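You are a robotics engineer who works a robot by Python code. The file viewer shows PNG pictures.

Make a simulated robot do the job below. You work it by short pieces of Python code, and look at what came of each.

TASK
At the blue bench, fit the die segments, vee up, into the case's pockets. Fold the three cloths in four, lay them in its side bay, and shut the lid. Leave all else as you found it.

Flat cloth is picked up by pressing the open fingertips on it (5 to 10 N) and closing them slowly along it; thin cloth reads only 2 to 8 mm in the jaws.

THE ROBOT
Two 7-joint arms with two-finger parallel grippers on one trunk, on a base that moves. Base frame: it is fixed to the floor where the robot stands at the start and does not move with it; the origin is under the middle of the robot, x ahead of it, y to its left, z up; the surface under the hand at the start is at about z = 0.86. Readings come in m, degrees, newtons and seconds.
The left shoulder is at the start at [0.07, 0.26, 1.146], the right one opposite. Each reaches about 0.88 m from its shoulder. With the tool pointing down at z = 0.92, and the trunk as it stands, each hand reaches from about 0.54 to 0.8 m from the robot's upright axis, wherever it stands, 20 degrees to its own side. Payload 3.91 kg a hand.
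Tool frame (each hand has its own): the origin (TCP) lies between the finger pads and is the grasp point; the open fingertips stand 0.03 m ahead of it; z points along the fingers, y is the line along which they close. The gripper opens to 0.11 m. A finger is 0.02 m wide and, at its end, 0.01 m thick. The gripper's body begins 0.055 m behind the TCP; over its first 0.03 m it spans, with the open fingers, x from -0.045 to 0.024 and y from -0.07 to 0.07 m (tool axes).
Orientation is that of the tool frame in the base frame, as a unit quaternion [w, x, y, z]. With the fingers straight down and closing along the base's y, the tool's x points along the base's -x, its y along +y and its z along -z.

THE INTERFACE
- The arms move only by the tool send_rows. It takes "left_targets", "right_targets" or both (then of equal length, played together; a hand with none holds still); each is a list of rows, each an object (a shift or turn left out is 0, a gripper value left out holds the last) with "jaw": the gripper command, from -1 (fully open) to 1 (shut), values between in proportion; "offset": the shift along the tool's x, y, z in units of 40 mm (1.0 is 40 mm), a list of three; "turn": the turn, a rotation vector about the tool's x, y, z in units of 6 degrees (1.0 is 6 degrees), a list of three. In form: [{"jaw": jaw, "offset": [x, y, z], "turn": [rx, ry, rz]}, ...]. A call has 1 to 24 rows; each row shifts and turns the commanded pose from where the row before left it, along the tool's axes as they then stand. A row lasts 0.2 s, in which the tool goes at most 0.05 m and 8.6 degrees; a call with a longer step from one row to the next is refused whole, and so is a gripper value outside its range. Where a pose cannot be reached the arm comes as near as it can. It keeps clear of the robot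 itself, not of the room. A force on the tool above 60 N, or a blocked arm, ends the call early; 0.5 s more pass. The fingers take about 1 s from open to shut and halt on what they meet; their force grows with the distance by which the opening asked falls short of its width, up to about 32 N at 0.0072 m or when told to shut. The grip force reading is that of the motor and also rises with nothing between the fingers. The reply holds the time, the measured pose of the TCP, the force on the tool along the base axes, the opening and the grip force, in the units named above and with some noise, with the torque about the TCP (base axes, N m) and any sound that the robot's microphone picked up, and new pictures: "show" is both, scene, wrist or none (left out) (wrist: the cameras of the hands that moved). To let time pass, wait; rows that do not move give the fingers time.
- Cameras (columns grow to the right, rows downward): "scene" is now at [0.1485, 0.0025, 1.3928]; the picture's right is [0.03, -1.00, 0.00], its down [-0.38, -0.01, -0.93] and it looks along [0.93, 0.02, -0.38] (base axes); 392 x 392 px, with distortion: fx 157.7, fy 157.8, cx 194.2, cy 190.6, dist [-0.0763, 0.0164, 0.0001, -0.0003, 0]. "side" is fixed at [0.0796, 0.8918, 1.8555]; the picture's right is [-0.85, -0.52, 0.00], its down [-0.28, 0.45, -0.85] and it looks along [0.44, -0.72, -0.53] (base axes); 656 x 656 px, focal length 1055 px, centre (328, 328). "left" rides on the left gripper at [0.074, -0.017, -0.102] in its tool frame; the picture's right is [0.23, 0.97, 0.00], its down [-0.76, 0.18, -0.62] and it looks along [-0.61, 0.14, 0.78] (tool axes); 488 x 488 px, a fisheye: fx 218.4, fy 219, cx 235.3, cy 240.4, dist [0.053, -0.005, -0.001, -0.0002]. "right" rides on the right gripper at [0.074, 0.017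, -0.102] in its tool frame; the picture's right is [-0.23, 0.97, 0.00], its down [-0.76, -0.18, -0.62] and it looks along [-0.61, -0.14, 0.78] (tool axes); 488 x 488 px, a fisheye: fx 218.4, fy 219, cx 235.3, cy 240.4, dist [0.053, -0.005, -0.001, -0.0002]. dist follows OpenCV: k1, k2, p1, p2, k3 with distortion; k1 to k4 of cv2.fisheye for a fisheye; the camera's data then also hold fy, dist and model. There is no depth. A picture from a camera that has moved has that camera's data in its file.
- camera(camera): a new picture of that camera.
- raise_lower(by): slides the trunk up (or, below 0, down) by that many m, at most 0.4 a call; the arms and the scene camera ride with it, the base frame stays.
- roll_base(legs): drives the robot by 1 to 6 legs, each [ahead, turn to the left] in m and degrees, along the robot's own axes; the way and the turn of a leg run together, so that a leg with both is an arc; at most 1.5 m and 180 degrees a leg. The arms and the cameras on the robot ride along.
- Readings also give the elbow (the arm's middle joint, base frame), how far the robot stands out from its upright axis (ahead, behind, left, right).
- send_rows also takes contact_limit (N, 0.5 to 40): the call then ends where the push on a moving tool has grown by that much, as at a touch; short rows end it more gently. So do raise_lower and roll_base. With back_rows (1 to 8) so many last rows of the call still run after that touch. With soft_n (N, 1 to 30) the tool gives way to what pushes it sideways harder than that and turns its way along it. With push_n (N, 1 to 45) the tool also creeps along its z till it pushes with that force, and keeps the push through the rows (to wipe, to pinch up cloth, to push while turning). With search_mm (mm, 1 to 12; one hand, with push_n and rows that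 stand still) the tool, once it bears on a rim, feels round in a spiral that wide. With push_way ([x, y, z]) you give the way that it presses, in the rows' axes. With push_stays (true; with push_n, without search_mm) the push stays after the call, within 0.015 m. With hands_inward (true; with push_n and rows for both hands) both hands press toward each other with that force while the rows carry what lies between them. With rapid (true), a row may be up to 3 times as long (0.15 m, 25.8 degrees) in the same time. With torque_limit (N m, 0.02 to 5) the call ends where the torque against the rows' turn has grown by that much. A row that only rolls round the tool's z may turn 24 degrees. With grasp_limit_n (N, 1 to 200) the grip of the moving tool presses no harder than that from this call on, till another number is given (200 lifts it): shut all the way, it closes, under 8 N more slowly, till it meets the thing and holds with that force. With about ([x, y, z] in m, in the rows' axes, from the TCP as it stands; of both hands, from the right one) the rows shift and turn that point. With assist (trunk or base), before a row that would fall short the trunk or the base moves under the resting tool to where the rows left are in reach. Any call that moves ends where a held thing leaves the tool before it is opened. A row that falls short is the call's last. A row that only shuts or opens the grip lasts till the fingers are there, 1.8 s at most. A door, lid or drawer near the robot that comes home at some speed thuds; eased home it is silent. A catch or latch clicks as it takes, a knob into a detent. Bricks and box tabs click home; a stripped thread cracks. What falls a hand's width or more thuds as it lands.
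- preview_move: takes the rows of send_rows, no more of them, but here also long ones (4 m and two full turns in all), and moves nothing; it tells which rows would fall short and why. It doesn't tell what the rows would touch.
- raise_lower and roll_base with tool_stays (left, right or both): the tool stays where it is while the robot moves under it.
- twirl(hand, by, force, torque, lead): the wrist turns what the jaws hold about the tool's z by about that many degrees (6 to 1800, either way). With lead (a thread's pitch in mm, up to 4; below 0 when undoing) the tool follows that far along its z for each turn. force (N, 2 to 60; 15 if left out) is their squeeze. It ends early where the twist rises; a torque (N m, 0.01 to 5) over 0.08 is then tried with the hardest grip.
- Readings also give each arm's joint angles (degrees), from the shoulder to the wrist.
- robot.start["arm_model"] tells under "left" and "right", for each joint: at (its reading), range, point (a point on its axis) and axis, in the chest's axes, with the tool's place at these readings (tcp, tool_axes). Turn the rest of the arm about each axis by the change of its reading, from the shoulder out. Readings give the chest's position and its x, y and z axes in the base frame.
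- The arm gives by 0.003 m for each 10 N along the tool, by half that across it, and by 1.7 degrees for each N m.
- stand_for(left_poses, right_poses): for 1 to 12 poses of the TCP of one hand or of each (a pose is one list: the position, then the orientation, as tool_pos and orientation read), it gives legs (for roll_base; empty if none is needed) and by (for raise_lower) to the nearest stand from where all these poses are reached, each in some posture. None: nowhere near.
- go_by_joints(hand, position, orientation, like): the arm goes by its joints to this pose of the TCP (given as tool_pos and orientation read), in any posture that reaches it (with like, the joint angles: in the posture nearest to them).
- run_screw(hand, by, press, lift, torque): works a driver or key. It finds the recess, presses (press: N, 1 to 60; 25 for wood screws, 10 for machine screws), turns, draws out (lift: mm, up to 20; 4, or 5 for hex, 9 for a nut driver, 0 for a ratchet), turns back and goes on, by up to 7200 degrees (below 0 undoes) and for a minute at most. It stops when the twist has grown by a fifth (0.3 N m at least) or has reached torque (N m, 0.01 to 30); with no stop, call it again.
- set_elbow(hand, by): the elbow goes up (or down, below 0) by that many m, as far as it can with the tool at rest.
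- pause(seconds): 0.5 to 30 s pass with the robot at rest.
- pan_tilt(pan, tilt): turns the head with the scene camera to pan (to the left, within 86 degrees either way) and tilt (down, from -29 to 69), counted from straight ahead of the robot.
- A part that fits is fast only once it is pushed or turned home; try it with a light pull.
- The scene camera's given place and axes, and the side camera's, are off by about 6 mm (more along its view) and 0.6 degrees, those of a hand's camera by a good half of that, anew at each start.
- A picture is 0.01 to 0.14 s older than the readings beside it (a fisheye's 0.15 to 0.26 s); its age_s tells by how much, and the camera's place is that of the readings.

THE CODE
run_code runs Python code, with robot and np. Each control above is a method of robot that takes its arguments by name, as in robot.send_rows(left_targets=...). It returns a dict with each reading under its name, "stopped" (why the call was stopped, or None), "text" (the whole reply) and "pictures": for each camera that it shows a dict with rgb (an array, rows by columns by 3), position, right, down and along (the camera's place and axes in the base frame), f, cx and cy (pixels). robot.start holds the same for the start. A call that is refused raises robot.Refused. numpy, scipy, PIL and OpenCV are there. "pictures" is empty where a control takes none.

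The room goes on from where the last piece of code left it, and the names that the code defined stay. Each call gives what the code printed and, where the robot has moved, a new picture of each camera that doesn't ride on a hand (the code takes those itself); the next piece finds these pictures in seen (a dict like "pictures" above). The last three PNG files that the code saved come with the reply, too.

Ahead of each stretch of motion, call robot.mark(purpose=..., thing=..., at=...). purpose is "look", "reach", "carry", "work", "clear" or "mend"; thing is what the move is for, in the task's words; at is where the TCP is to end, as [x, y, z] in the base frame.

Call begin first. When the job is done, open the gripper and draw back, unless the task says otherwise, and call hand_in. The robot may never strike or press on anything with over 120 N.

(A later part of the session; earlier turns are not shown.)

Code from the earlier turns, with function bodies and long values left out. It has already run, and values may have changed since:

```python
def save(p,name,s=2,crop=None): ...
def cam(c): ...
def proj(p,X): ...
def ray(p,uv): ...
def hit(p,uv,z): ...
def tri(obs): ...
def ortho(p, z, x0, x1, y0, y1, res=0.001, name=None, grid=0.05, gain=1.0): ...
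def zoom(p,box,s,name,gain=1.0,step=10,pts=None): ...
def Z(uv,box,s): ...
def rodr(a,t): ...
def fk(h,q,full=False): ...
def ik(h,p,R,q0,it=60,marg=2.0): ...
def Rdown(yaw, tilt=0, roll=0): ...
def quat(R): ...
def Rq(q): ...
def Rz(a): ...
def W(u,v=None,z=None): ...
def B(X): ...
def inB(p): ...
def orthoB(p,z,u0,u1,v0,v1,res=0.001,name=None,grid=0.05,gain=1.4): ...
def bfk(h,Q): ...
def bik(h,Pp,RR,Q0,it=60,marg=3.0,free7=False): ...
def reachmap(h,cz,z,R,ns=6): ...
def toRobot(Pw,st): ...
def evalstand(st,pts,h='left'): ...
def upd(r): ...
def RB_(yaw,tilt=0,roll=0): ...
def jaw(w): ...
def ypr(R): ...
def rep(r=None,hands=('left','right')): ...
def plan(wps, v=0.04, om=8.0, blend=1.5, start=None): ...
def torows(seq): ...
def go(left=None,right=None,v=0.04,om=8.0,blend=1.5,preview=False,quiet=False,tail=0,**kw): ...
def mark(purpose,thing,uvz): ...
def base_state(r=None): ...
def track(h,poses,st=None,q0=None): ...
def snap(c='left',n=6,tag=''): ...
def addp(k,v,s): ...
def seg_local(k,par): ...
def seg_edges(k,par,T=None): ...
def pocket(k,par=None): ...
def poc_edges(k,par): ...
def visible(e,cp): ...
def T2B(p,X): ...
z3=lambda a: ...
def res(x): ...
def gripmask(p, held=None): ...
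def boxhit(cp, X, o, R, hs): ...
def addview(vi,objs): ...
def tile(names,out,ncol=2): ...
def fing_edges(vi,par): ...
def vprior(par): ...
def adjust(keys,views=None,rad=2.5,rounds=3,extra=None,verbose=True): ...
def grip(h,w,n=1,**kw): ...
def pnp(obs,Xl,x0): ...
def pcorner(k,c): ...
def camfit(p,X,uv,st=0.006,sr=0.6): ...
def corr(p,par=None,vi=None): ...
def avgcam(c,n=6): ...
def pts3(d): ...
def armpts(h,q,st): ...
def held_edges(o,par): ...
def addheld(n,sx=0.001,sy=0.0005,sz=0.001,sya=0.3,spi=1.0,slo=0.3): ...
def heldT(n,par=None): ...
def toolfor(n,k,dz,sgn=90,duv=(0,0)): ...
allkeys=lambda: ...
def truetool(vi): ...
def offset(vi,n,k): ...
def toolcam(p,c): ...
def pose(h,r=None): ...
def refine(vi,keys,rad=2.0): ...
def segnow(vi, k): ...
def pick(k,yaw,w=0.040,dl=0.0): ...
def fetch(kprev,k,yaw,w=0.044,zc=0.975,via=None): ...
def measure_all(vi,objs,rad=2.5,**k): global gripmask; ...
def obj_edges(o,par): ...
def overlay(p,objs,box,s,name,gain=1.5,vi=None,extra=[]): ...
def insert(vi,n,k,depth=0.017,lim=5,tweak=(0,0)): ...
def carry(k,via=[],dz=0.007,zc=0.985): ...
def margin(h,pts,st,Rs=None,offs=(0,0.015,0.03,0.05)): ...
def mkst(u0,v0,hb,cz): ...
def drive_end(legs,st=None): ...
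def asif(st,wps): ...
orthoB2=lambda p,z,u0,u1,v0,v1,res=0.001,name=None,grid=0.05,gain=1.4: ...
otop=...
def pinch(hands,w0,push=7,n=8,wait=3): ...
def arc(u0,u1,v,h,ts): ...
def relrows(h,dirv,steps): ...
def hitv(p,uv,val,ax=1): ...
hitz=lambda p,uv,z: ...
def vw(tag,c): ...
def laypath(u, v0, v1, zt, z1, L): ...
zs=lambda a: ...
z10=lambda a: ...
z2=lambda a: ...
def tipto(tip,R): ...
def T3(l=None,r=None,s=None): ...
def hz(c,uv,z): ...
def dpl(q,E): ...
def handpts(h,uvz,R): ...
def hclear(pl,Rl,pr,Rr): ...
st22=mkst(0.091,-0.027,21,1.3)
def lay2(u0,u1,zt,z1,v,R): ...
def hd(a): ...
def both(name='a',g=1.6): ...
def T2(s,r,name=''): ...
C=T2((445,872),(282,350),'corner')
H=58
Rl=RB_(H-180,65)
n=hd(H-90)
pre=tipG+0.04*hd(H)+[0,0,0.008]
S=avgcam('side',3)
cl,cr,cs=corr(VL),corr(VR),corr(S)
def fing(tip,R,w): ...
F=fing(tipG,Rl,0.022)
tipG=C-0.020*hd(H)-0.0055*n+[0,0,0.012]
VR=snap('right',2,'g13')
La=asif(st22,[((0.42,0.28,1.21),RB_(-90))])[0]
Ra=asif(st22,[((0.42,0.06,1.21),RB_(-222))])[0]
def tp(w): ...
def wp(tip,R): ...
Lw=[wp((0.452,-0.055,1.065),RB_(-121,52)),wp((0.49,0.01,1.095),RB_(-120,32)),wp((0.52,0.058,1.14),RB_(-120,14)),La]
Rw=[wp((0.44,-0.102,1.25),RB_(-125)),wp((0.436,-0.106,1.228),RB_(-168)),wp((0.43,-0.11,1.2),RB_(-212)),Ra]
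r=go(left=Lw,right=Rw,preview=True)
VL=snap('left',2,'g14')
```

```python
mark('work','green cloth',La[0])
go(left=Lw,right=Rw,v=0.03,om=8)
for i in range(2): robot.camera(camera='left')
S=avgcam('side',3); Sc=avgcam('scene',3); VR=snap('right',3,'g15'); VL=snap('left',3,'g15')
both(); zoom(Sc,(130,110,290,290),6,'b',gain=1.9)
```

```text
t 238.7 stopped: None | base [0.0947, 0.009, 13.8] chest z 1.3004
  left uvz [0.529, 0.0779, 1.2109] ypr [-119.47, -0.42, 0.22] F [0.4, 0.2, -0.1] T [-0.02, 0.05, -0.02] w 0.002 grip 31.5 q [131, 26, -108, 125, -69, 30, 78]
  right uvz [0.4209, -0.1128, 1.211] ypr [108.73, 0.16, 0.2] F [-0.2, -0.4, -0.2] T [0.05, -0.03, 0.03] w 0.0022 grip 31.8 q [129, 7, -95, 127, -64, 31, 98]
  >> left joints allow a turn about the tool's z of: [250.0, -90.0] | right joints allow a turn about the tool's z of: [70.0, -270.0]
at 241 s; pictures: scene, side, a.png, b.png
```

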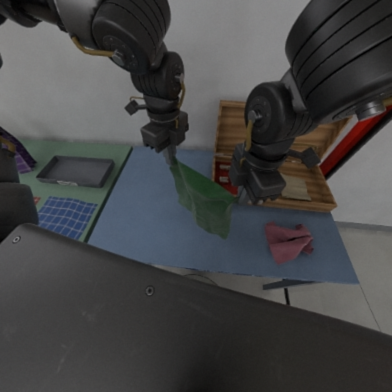

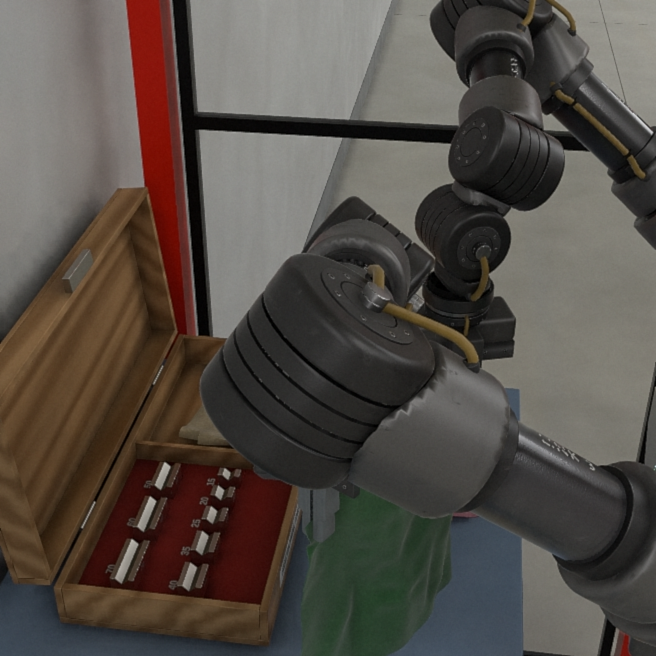

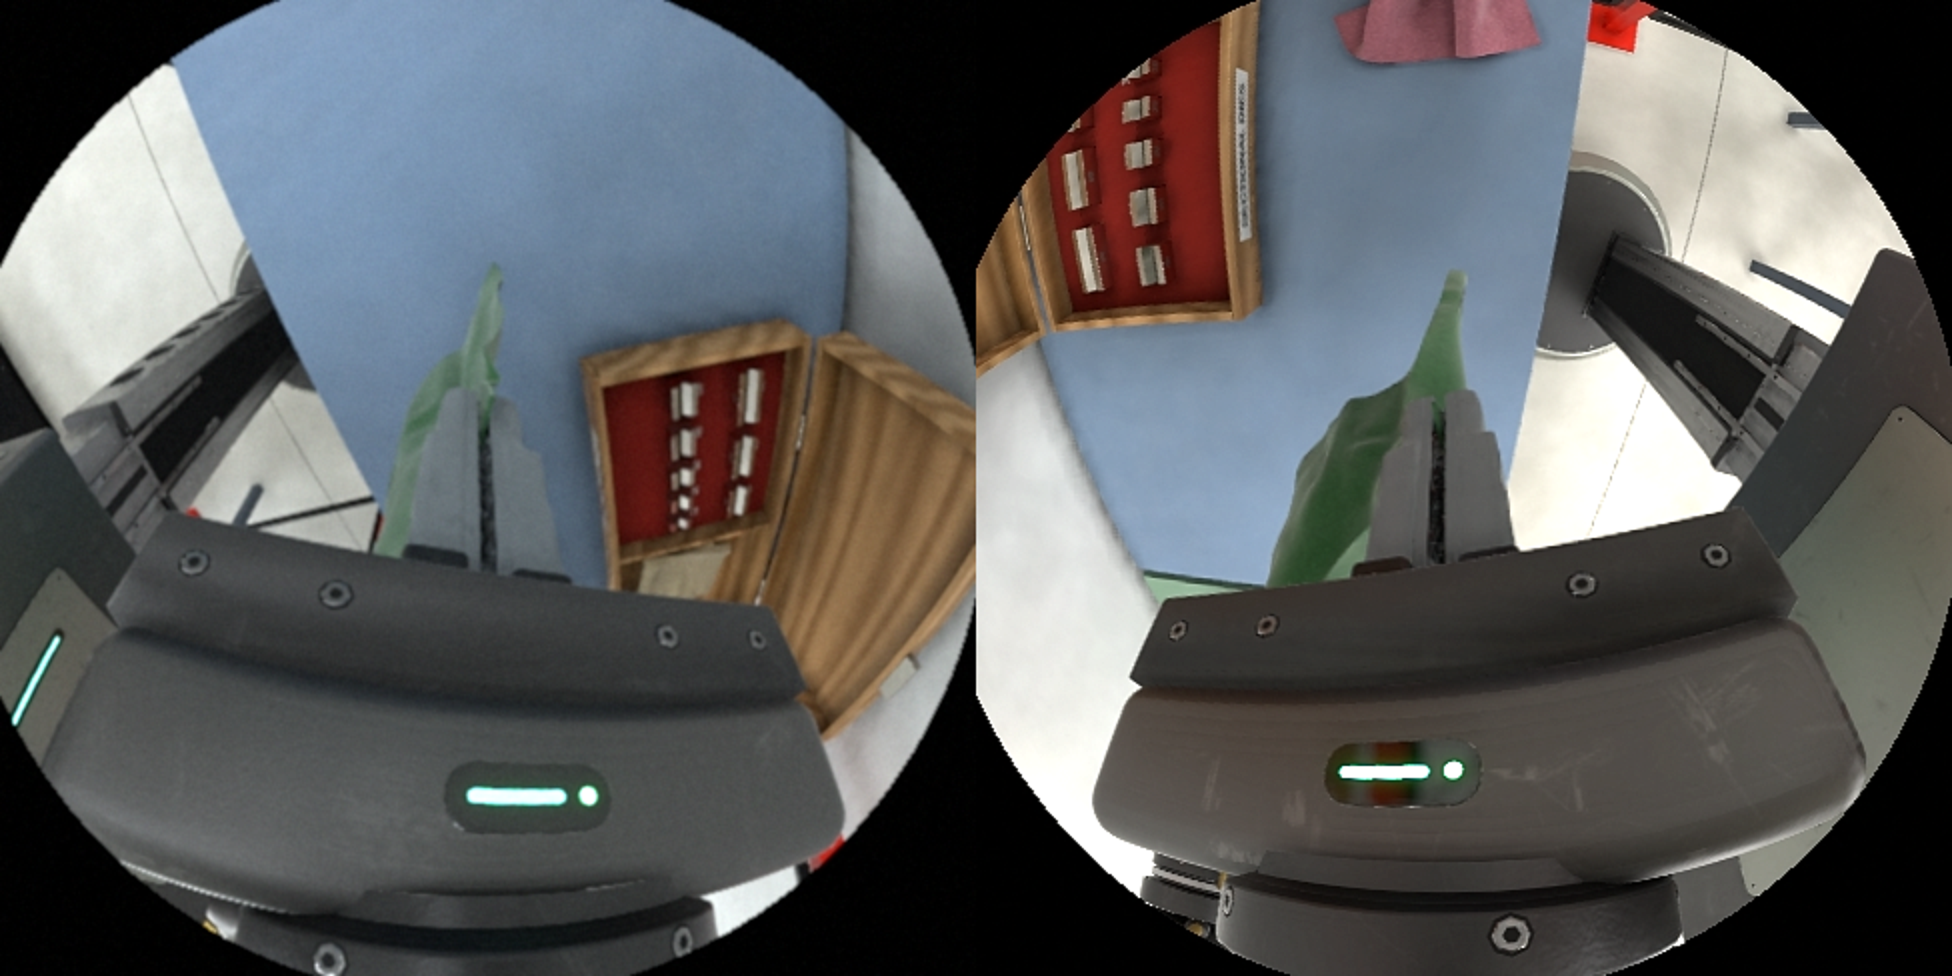

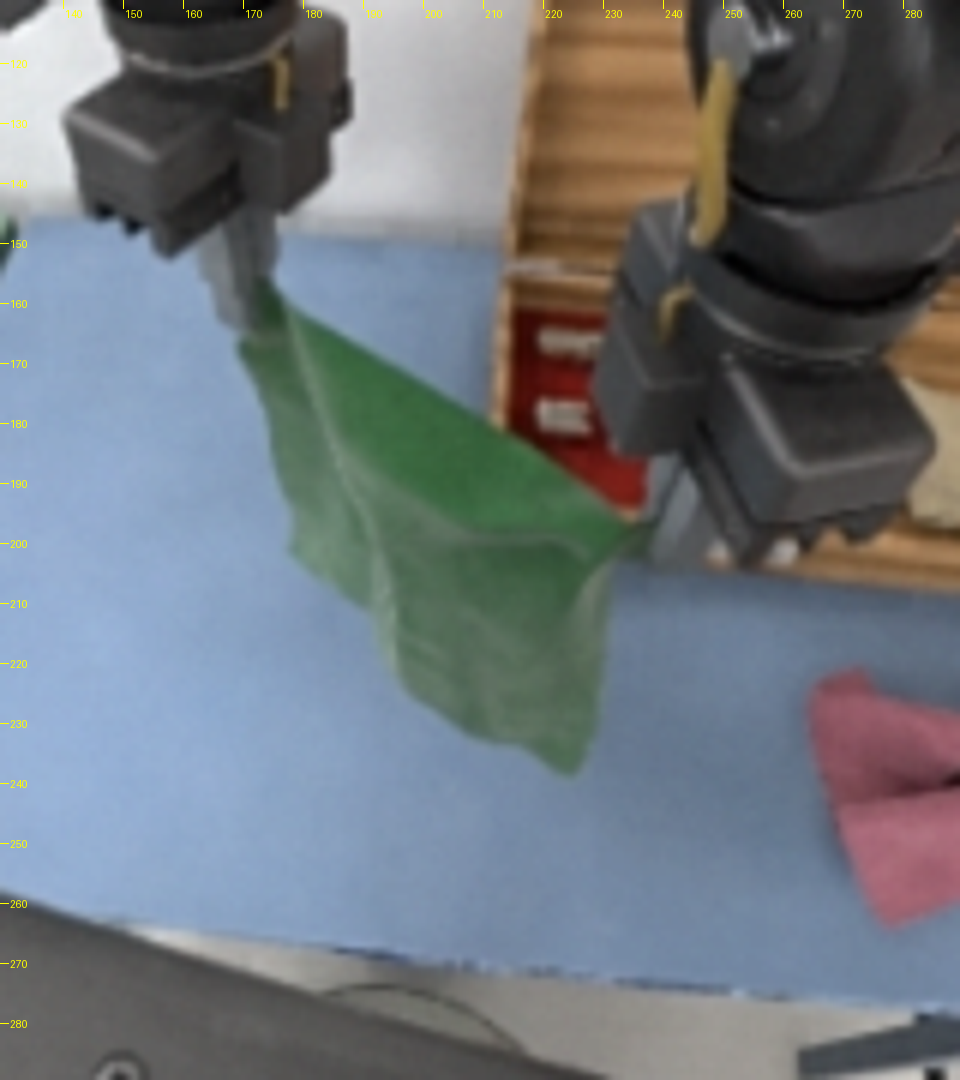

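```python
print(drive_end([[0,29.7]]))
mark('carry','green cloth',(0.42,0.28,1.21))
r=upd(robot.roll_base(legs=[[0,29.7]])); rep(r)
for i in range(3): robot.camera(camera='left')
Sc=avgcam('scene',3); VR=snap('right',3,'g16'); VL=snap('left',3,'g16')
both(); zoom(Sc,(130,110,290,290),6,'b',gain=1.9)
```

```text
(array([ 0.092, -0.026]), np.float64(21.08060544018339))
t 243.7 stopped: None | base [0.093, 0.0137, 43.6] chest z 1.3004
  left uvz [0.4183, 0.2826, 1.211] ypr [-89.66, -0.38, 0.16] F [0.2, 0.5, -0.3] T [-0.07, 0.03, -0.05] w 0.002 grip 32.8 q [131, 26, -108, 125, -69, 30, 78]
  right uvz [0.4201, 0.0629, 1.2107] ypr [138.5, 0.21, 0.15] F [0.1, -0.3, -0.3] T [0.04, 0.02, -0.05] w 0.0022 grip 32.0 q [129, 7, -95, 127, -64, 30, 98]
at 246 s; pictures: scene, side, a.png, b.png
```

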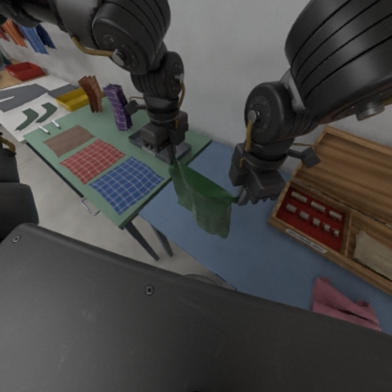

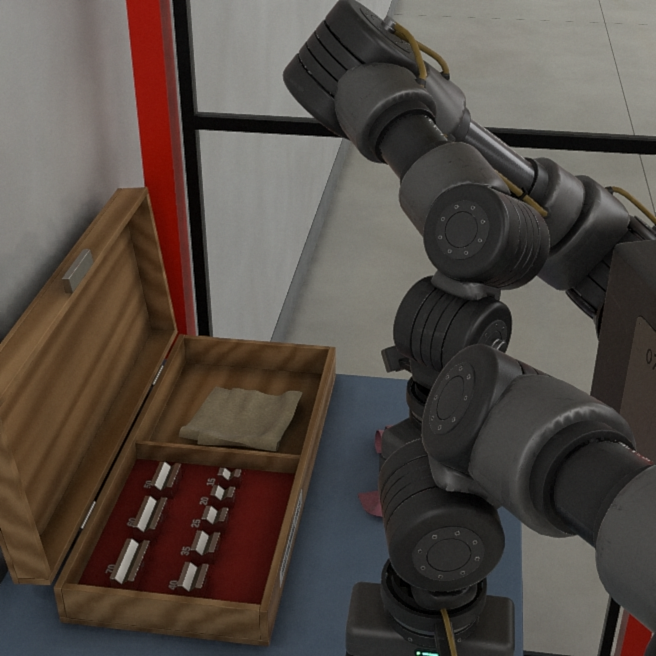

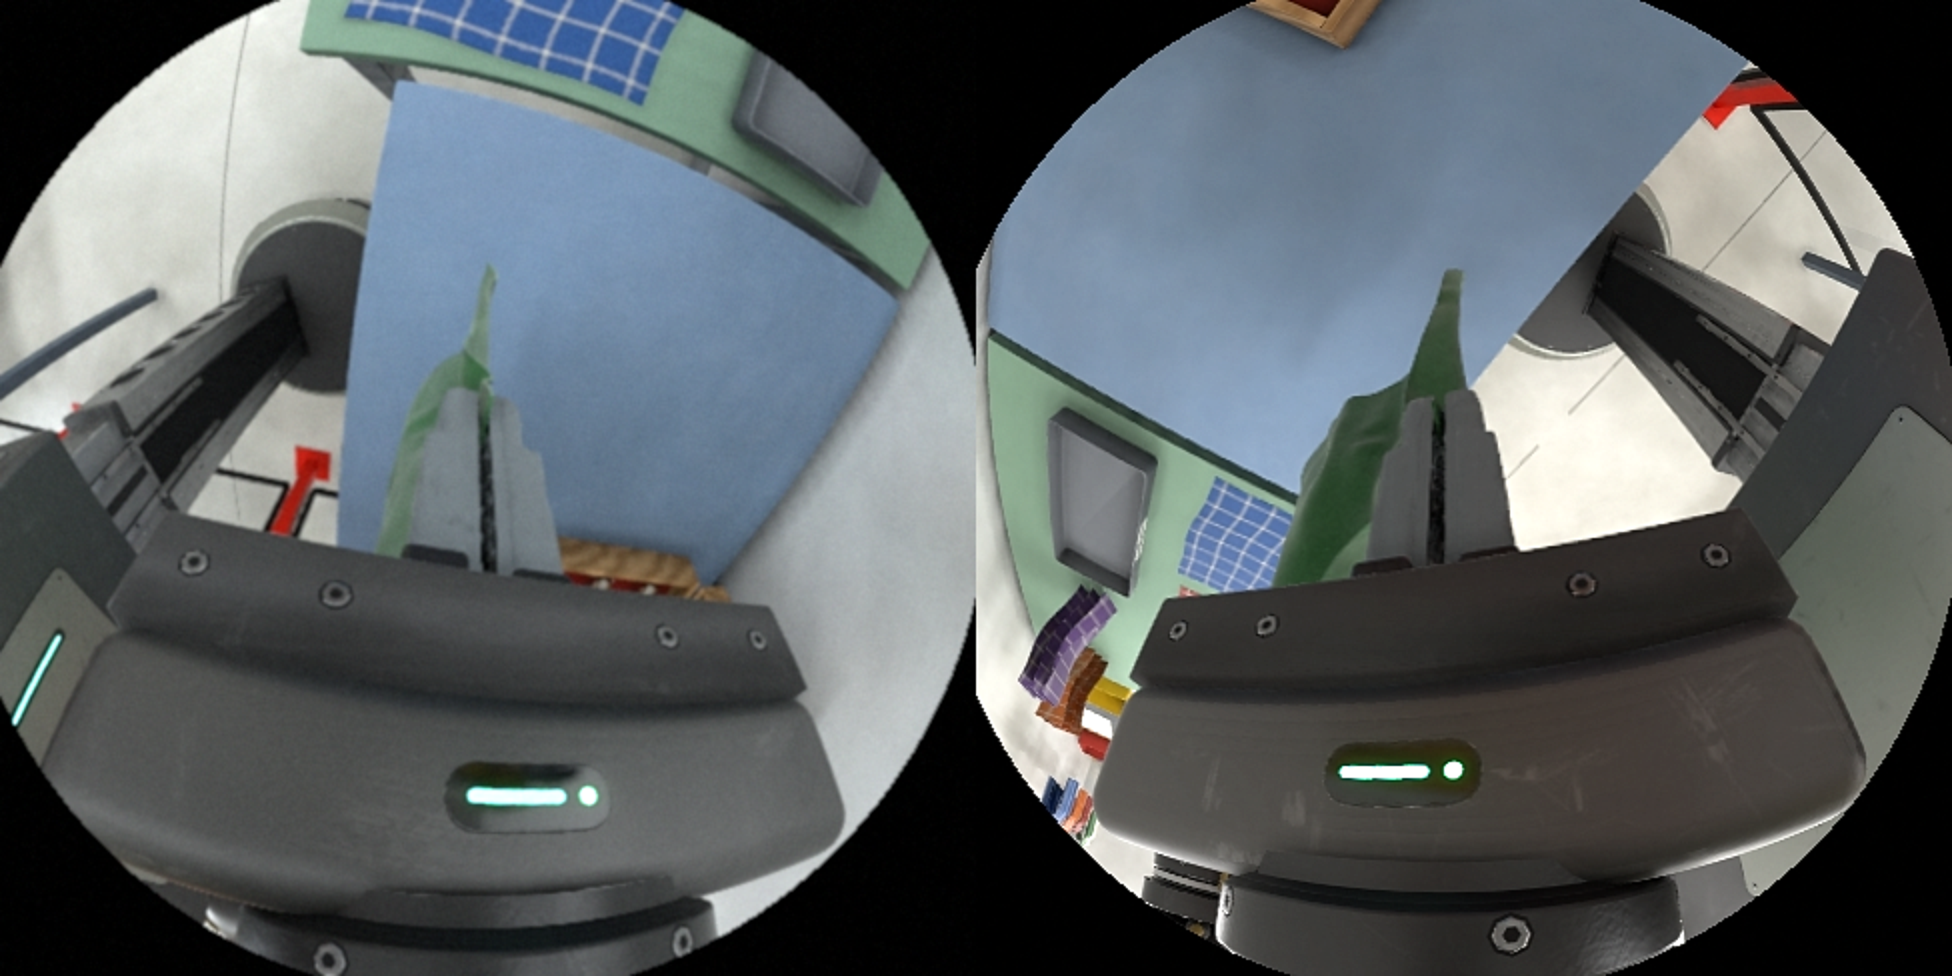

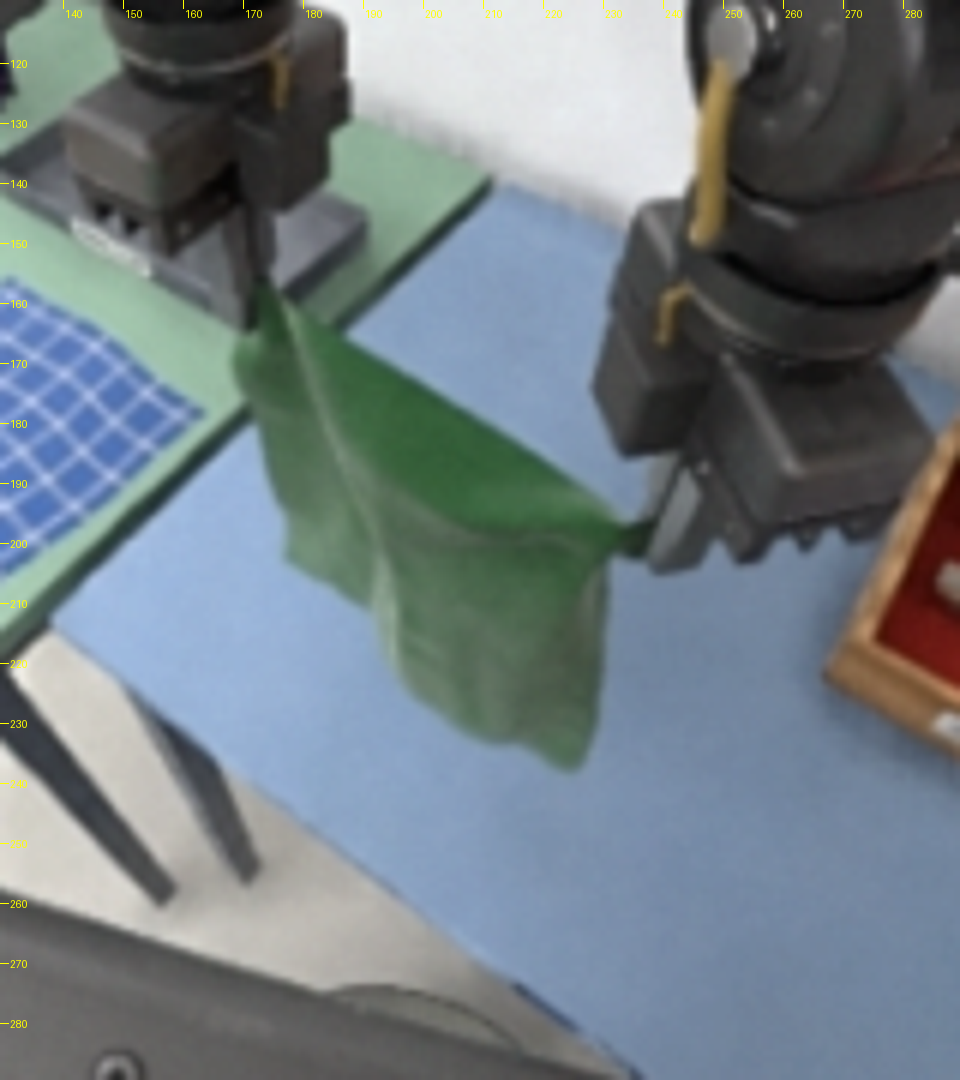

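```python
cl,cr,csn=corr(VL),corr(VR),corr(Sc)
print(tri([(cl,(245,132)),(csn,Z((285,560),(130,110),6))]))
print(tri([(cr,(239,134.5)),(csn,Z((575,772),(130,110),6))]))
print('tip check', proj(csn,B(pose('left')[0])-[0,0,0.03]),proj(csn,B(pose('right')[0])-[0,0,0.03]), Z((245,328),(130,110),6), Z((675,570),(130,110),6))
vl,vr=0.285,0.058
P1=[(0.57,1.205),(0.60,1.18),(0.565,1.158),(0.52,1.135),(0.47,1.10),(0.425,1.055),(0.41,1.035)]
P2=[(0.46,1.02),(0.51,0.985),(0.55,0.94),(0.565,0.905)]
Lw=[((u,vl,z),RB_(-90)) for u,z in P1]+[((u,vl,z),RB_(-90,0,-a)) for (u,z),a in zip(P2,(8,16,24,30))]
Rw=[((u,vr,z),RB_(-222)) for u,z in P1+P2]
go(left=Lw,right=Rw,preview=True)
```

```text
(array([0.42865077, 0.29069778, 0.93024179]), [array([-1.2, -1.1]), array([ 0.6, -0.3])])
(array([0.412166  , 0.05462655, 0.93804207]), [array([ 0.3, -0.3]), array([-0.1, -0.1])])
tip check [170.04906741 161.09812957] [240.96970629 200.52423967] (170.33333333333334, 164.16666666666666) (242.0, 204.5)
18 rows; left hand would fall short: row 17, 18 (row 17: joint 3 at its end (1 is at the shoulder); short by 0.005 m and 1.0 degrees; another posture of the arm reaches the last pose; with assist the robot looks for a place from which the rows are in reach)
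at 246 s; pictures: scene, side
```

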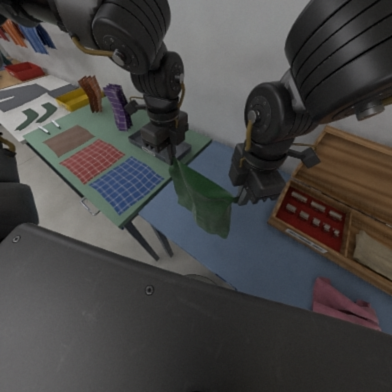

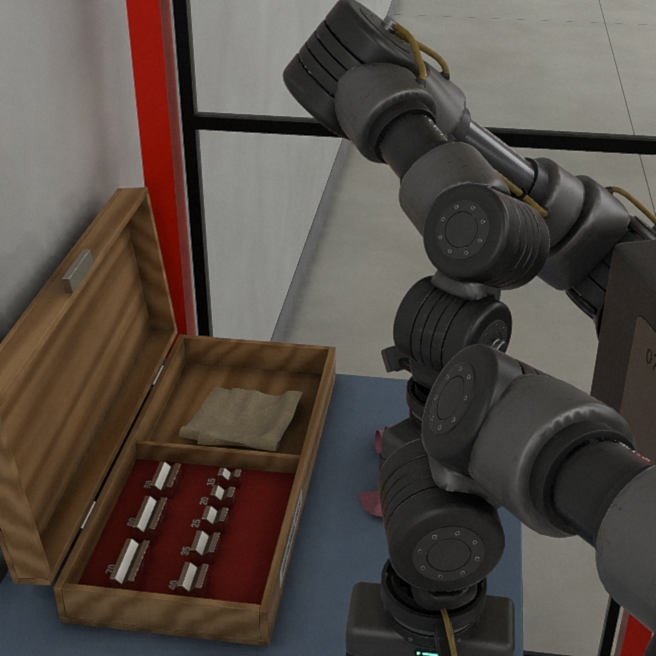

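```python
P1=[(0.56,1.205),(0.60,1.172),(0.572,1.15),(0.53,1.126),(0.48,1.09),(0.432,1.048),(0.402,1.018)]
P2=[(0.45,1.01),(0.50,0.98),(0.535,0.94),(0.555,0.903)]
for rl in (25,20,15):
    Lw=[((u,vl,z),RB_(-90)) for u,z in P1]+[((u,vl,z),RB_(-90,0,-a*rl)) for (u,z),a in zip(P2,(.25,.5,.75,1))]
    Rw=[((u,vr,z),RB_(-222)) for u,z in P1+P2]
    print(rl); go(left=Lw,right=Rw,preview=True)
mark('work','green cloth',(0.402,vl,1.018))
sp=[0.04,0.03,0.02,0.02,0.02,0.02,0.02]
go(left=[((u,vl,z),RB_(-90),None,s) for (u,z),s in zip(P1,sp)],right=[((u,vr,z),RB_(-222),None,s) for (u,z),s in zip(P1,sp)])
Sc=avgcam('scene',3); VR=snap('right',4,'g17'); VL=snap('left',4,'g17')
both(); otop(VL,0.863,(0.5,0.19),0.17,'t1',res=0.0004,gain=1.8); otop(VR,0.863,(0.5,0.15),0.17,'t2',res=0.0004,gain=1.8); tile(['t1','t2'],'b')
```

```text
25
18 rows; every row is in reach
20
18 rows; every row is in reach
15
18 rows; every row is in reach
t 250.8 stopped: None | base [0.093, 0.0137, 43.6] chest z 1.2998
  left uvz [0.4023, 0.2858, 1.018] ypr [-90.23, -0.1, 0.35] F [0.4, -0.2, -0.2] T [-0.01, 0.06, -0.03] w 0.002 grip 32.0 q [108, 23, -120, 129, -62, -1, 80]
  right uvz [0.4028, 0.0597, 1.0185] ypr [137.92, 0.25, -0.07] F [0.1, -0.0, 0.1] T [0.05, 0.02, -0.05] w 0.0022 grip 31.8 q [106, -3, -111, 130, -63, -2, 104]
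  >> left joints allow a turn about the tool's z of: [250.0, -90.0] | right joints allow a turn about the tool's z of: [70.0, -270.0]
at 251 s; pictures: scene, side, a.png, b.png
```

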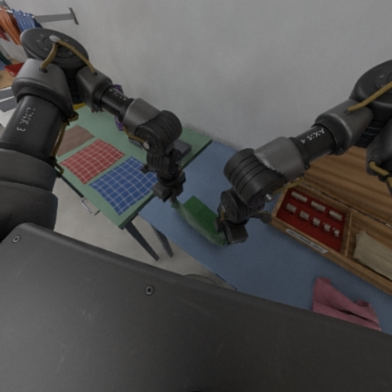

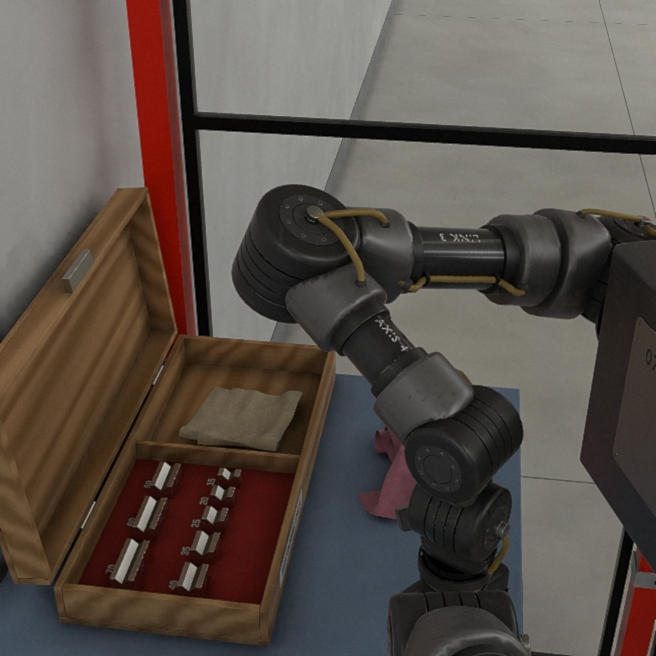

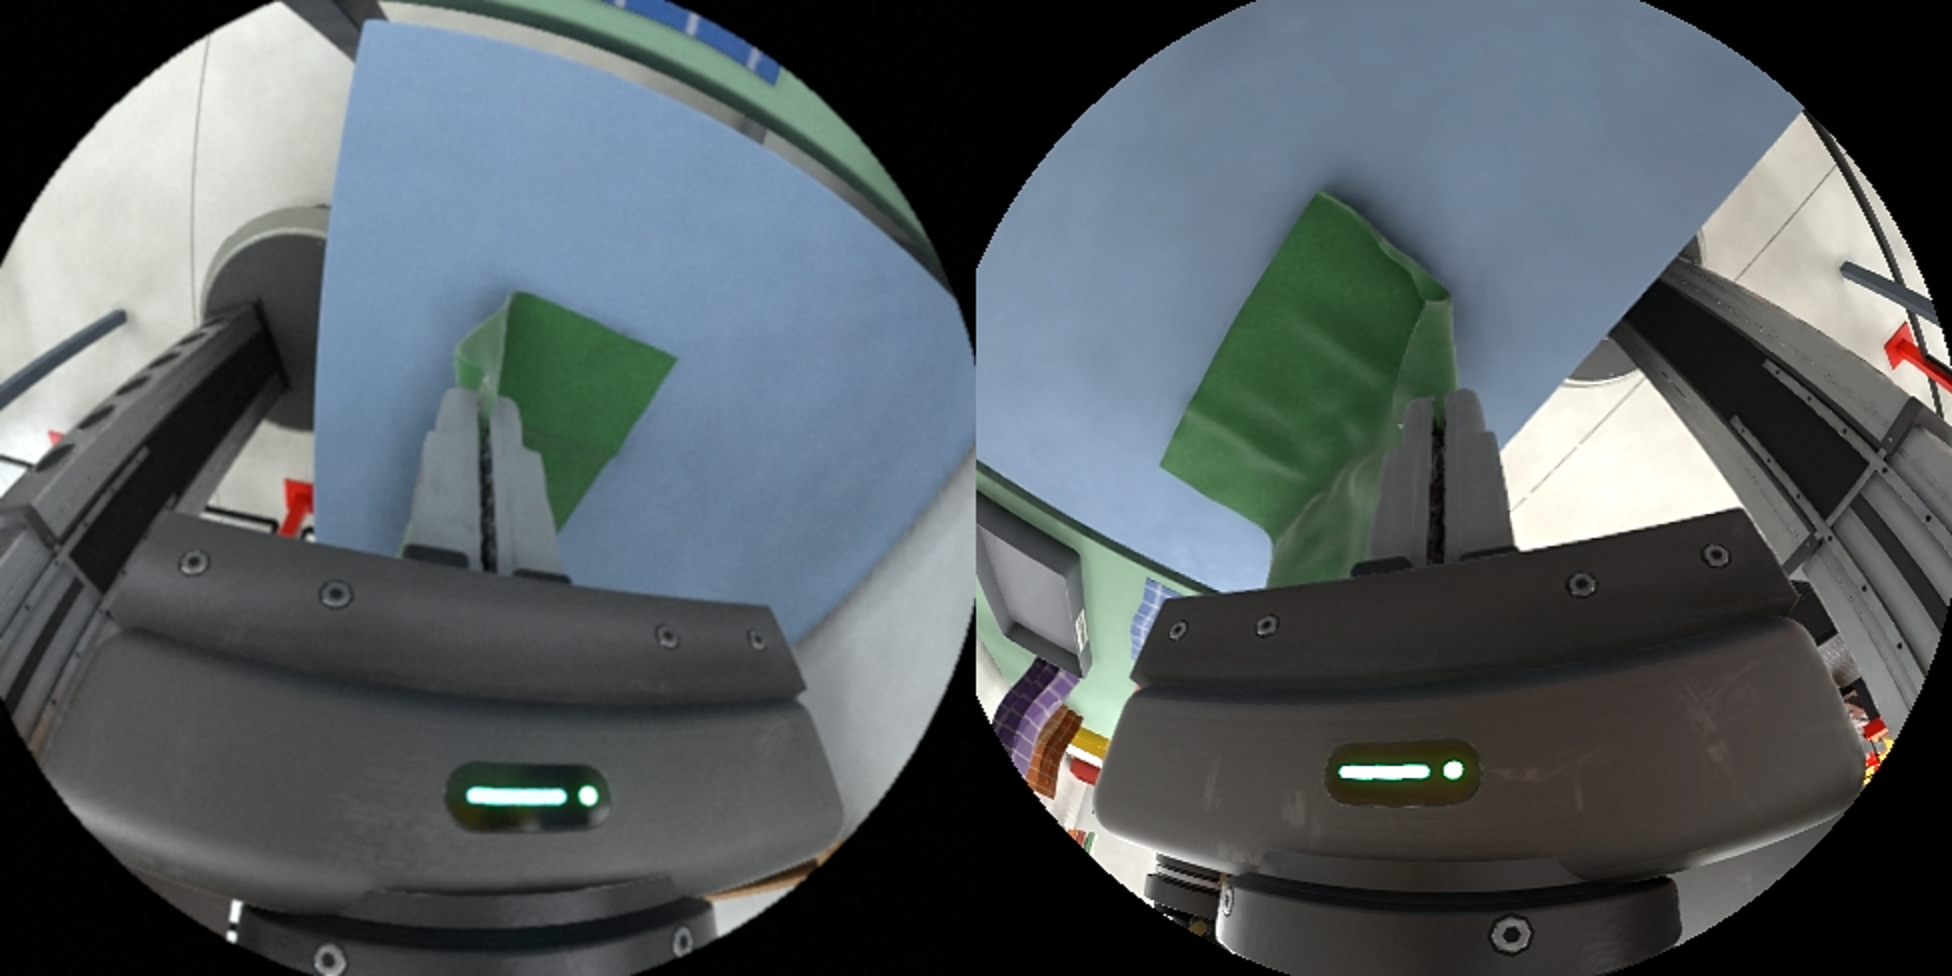

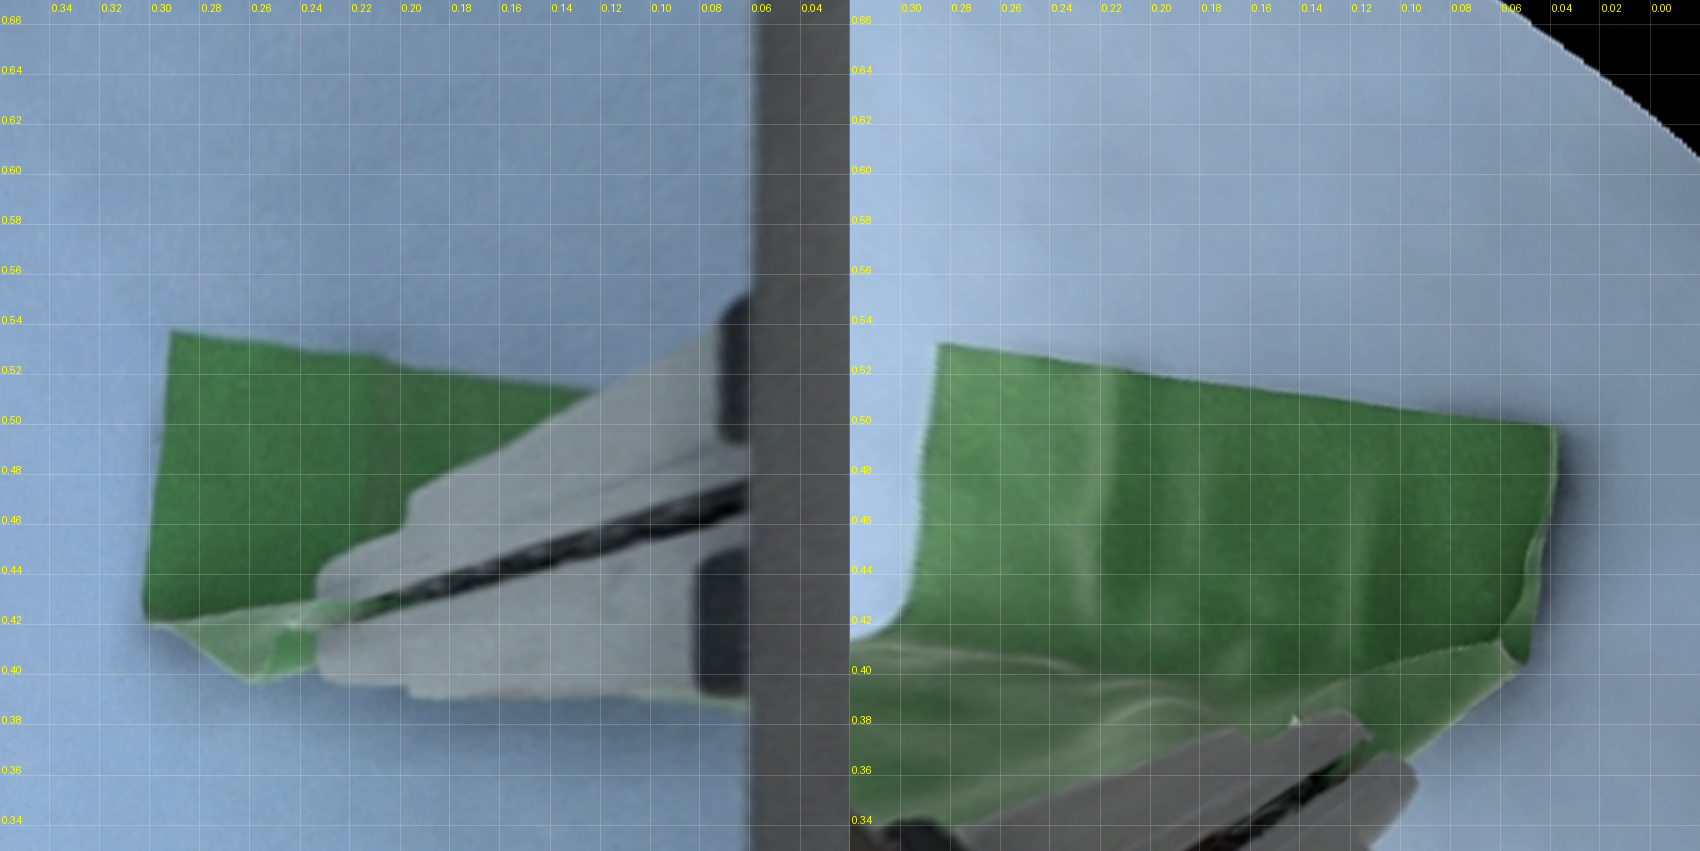

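```python
zoom(VR,(150,85,260,215),9,'a',gain=2.4); zoom(Sc,(165,180,255,260),10,'b',gain=2.2); zoom(VL,(210,130,350,270),7,'c',gain=2.2)
```

```text
at 251 s; pictures: a.png, b.png, c.png
```

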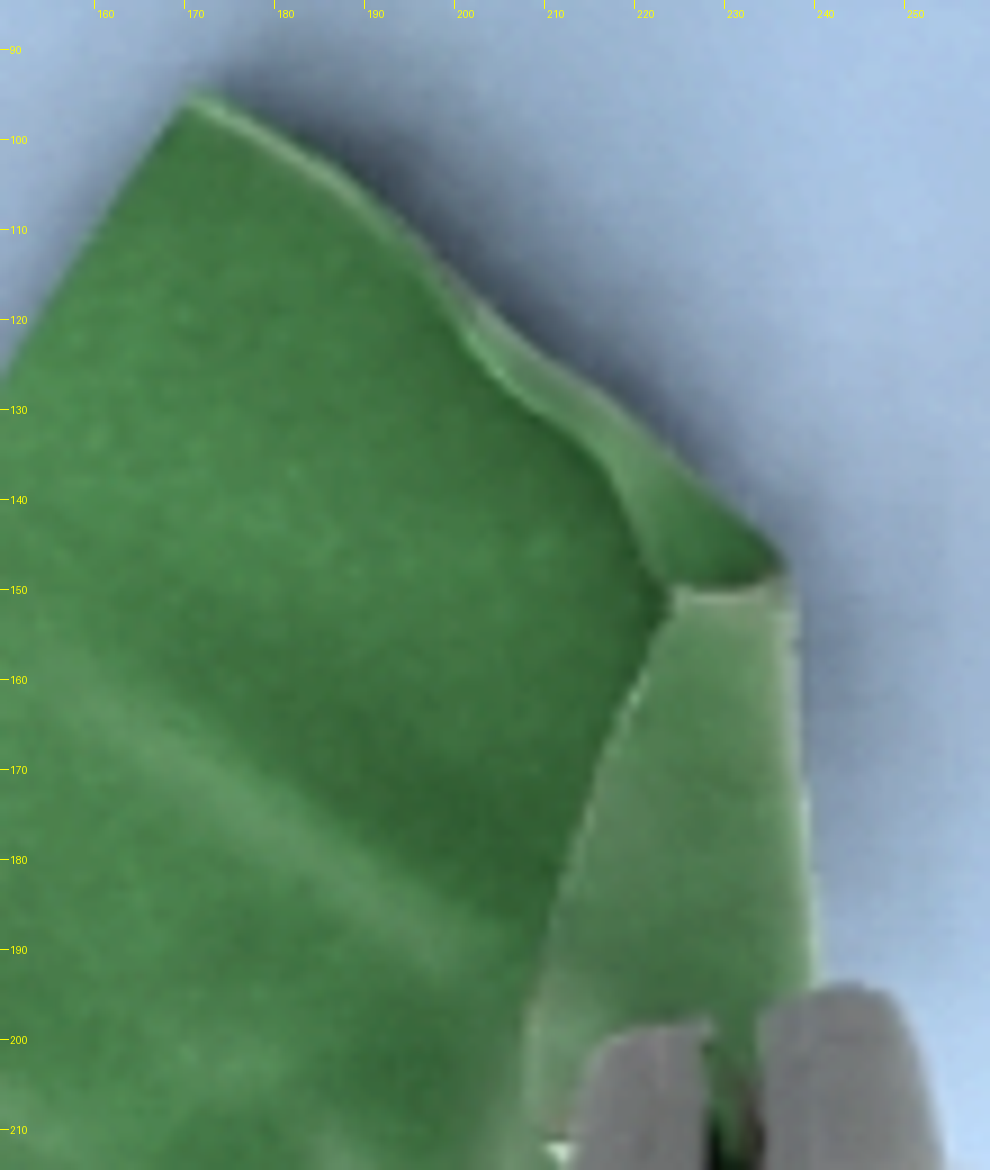

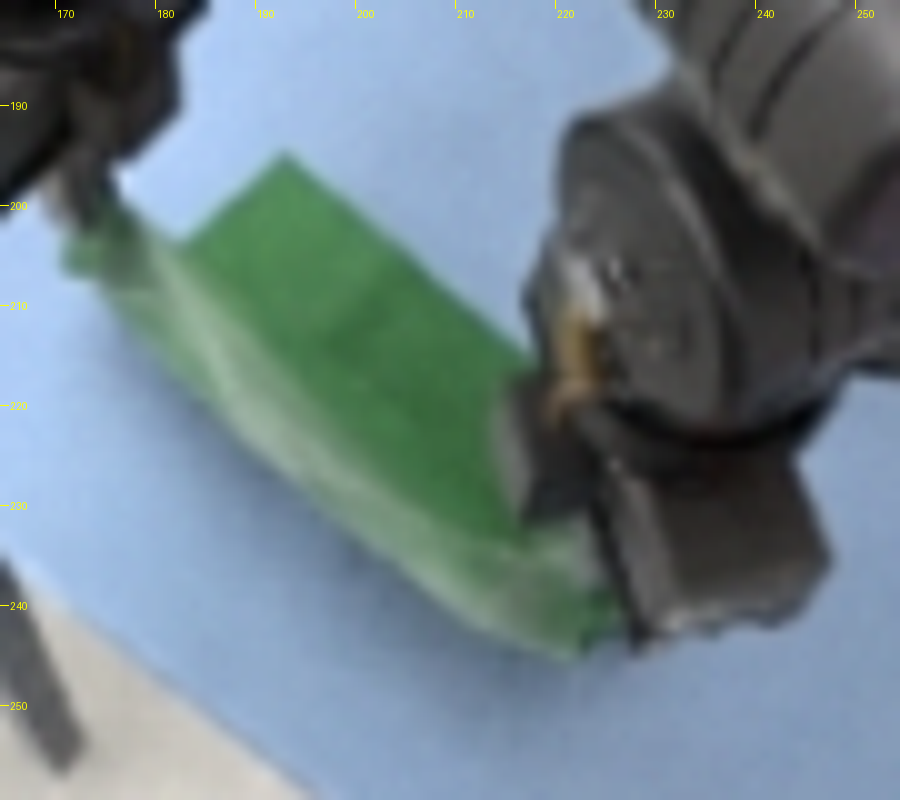

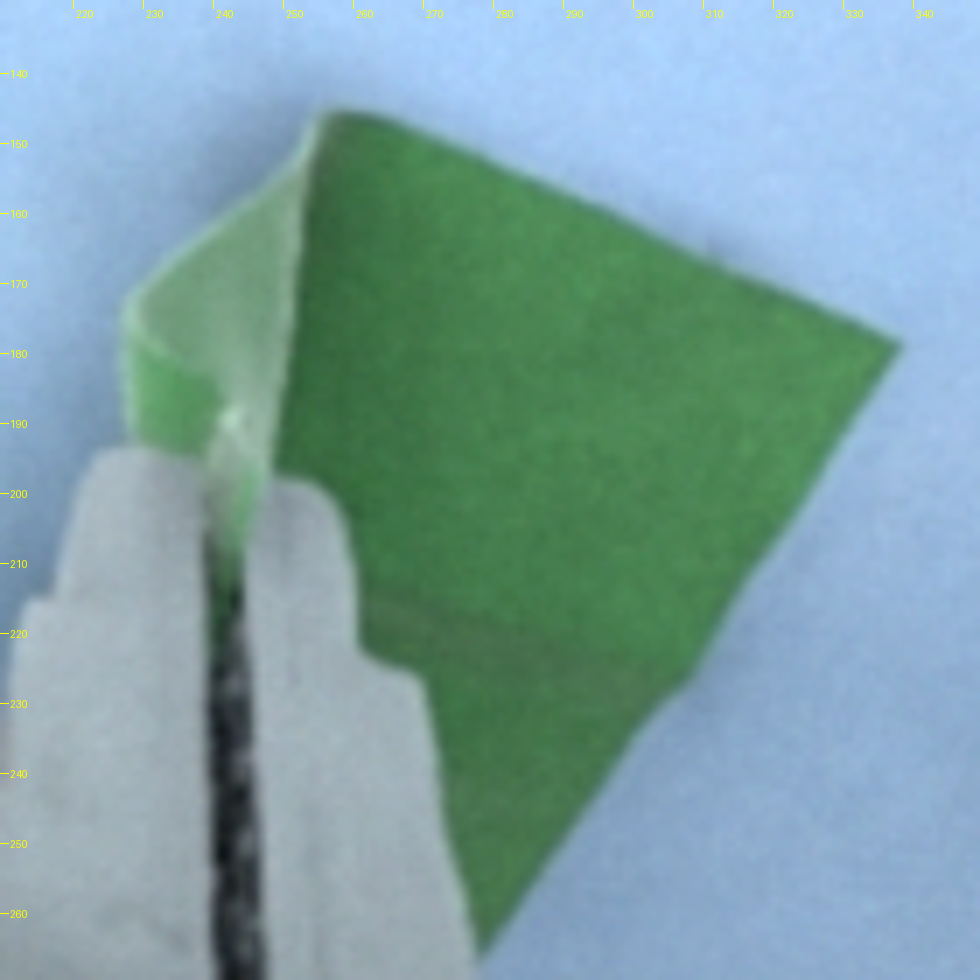

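```python
vl,vr=0.285,0.053
U=[(0.45,1.075),(0.51,1.135),(0.58,1.185),(0.655,1.195)]
Lw=[((u,vl,z),RB_(-90)) for u,z in U]; Rw=[((u,v,z),RB_(y)) for (u,z),y,v in zip(U,(-238,-255,-270,-280),(0.058,0.056,0.054,0.053))]
D=[(0.655,1.17),(0.625,1.15),(0.585,1.126),(0.535,1.09),(0.49,1.048),(0.46,1.018),(0.41,0.96),(0.38,0.90)]
go(left=Lw+[((u,vl,z),None) for u,z in D],right=Rw+[((u,vr,z),None) for u,z in D],preview=True)
print([q.round(0) for q,e in track('right',[(W(w[0]),w[1]) for w in Rw]+[(W((u,vr,z)),RB_(-280)) for u,z in D])])
```

```text
21 rows; every row is in reach
[array([ 113.,    4., -108.,  127.,  -64.,    9.,  111.]), array([ 119.,   11., -107.,  119.,  -67.,   20.,  114.]), array([ 123.,   14., -109.,  106.,  -71.,   28.,  112.]), array([ 122.,   13., -115.,   89.,  -74.,   32.,  105.]), array([ 120.,   13., -115.,   90.,  -72.,   29.,  106.]), array([ 118.,   14., -113.,   98.,  -71.,   25.,  114.]), array([ 116.,   14., -110.,  107.,  -70.,   20.,  123.]), array([ 112.,   12., -109.,  116.,  -68.,   14.,  134.]), array([ 107.,    8., -110.,  122.,  -67.,    6.,  143.]), array([ 104.,    5., -111.,  125.,  -66.,    0.,  149.]), array([  96.,   -2., -115.,  126.,  -66.,  -10.,  156.]), array([  87.,   -7., -120.,  122.,  -65.,  -18.,  157.])]
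at 251 s; pictures: scene, side
```

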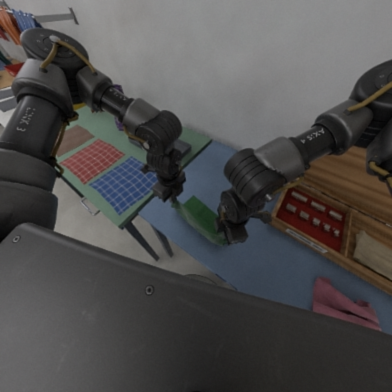

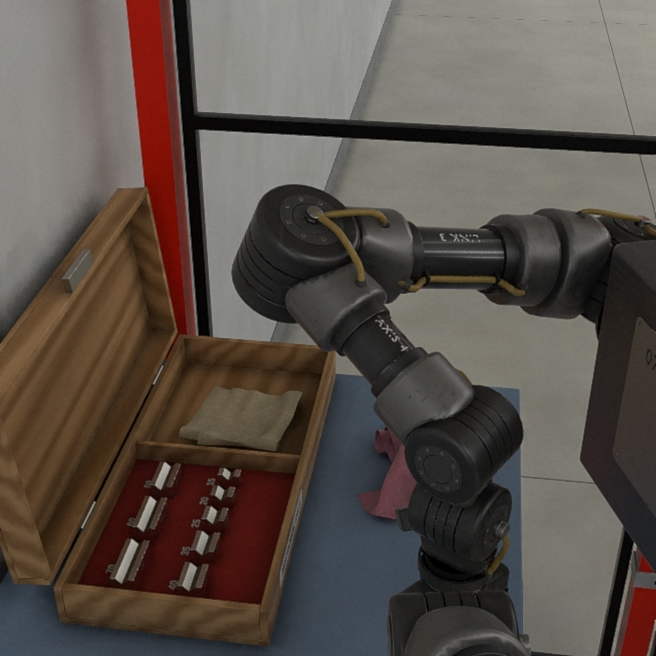

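```python
mark('mend','green cloth',(0.655,vl,1.195))
Rw=[((u,v,z),RB_(y)) for (u,z),y,v in zip(U,(-240,-258,-275,-290),(0.058,0.057,0.056,0.055))]
go(left=Lw,right=Rw,v=0.03)
for i in range(3): robot.camera(camera='left')
Sc=avgcam('scene',3); VR=snap('right',3,'g18'); VL=snap('left',3,'g18')
both(); zoom(Sc,(160,120,270,230),9,'b',gain=2.0)
```

```text
t 254.0 stopped: None | base [0.093, 0.0137, 43.6] chest z 1.2996
  left uvz [0.6569, 0.2858, 1.1937] ypr [-89.91, -0.32, -0.35] F [0.4, -0.5, -0.7] T [-0.04, 0.05, -0.05] w 0.002 grip 32.1 q [119, -7, -133, 54, -70, 50, 36]
  right uvz [0.6555, 0.0557, 1.1971] ypr [70.26, 0.08, -0.24] F [0.3, 0.5, -0.4] T [0.07, 0.07, 0.03] w 0.0022 grip 32.3 q [124, 12, -118, 89, -70, 34, 116]
  >> left joints allow a turn about the tool's z of: [220.0, -140.0] | right joints allow a turn about the tool's z of: [60.0, -300.0]
at 258 s; pictures: scene, side, a.png, b.png
```

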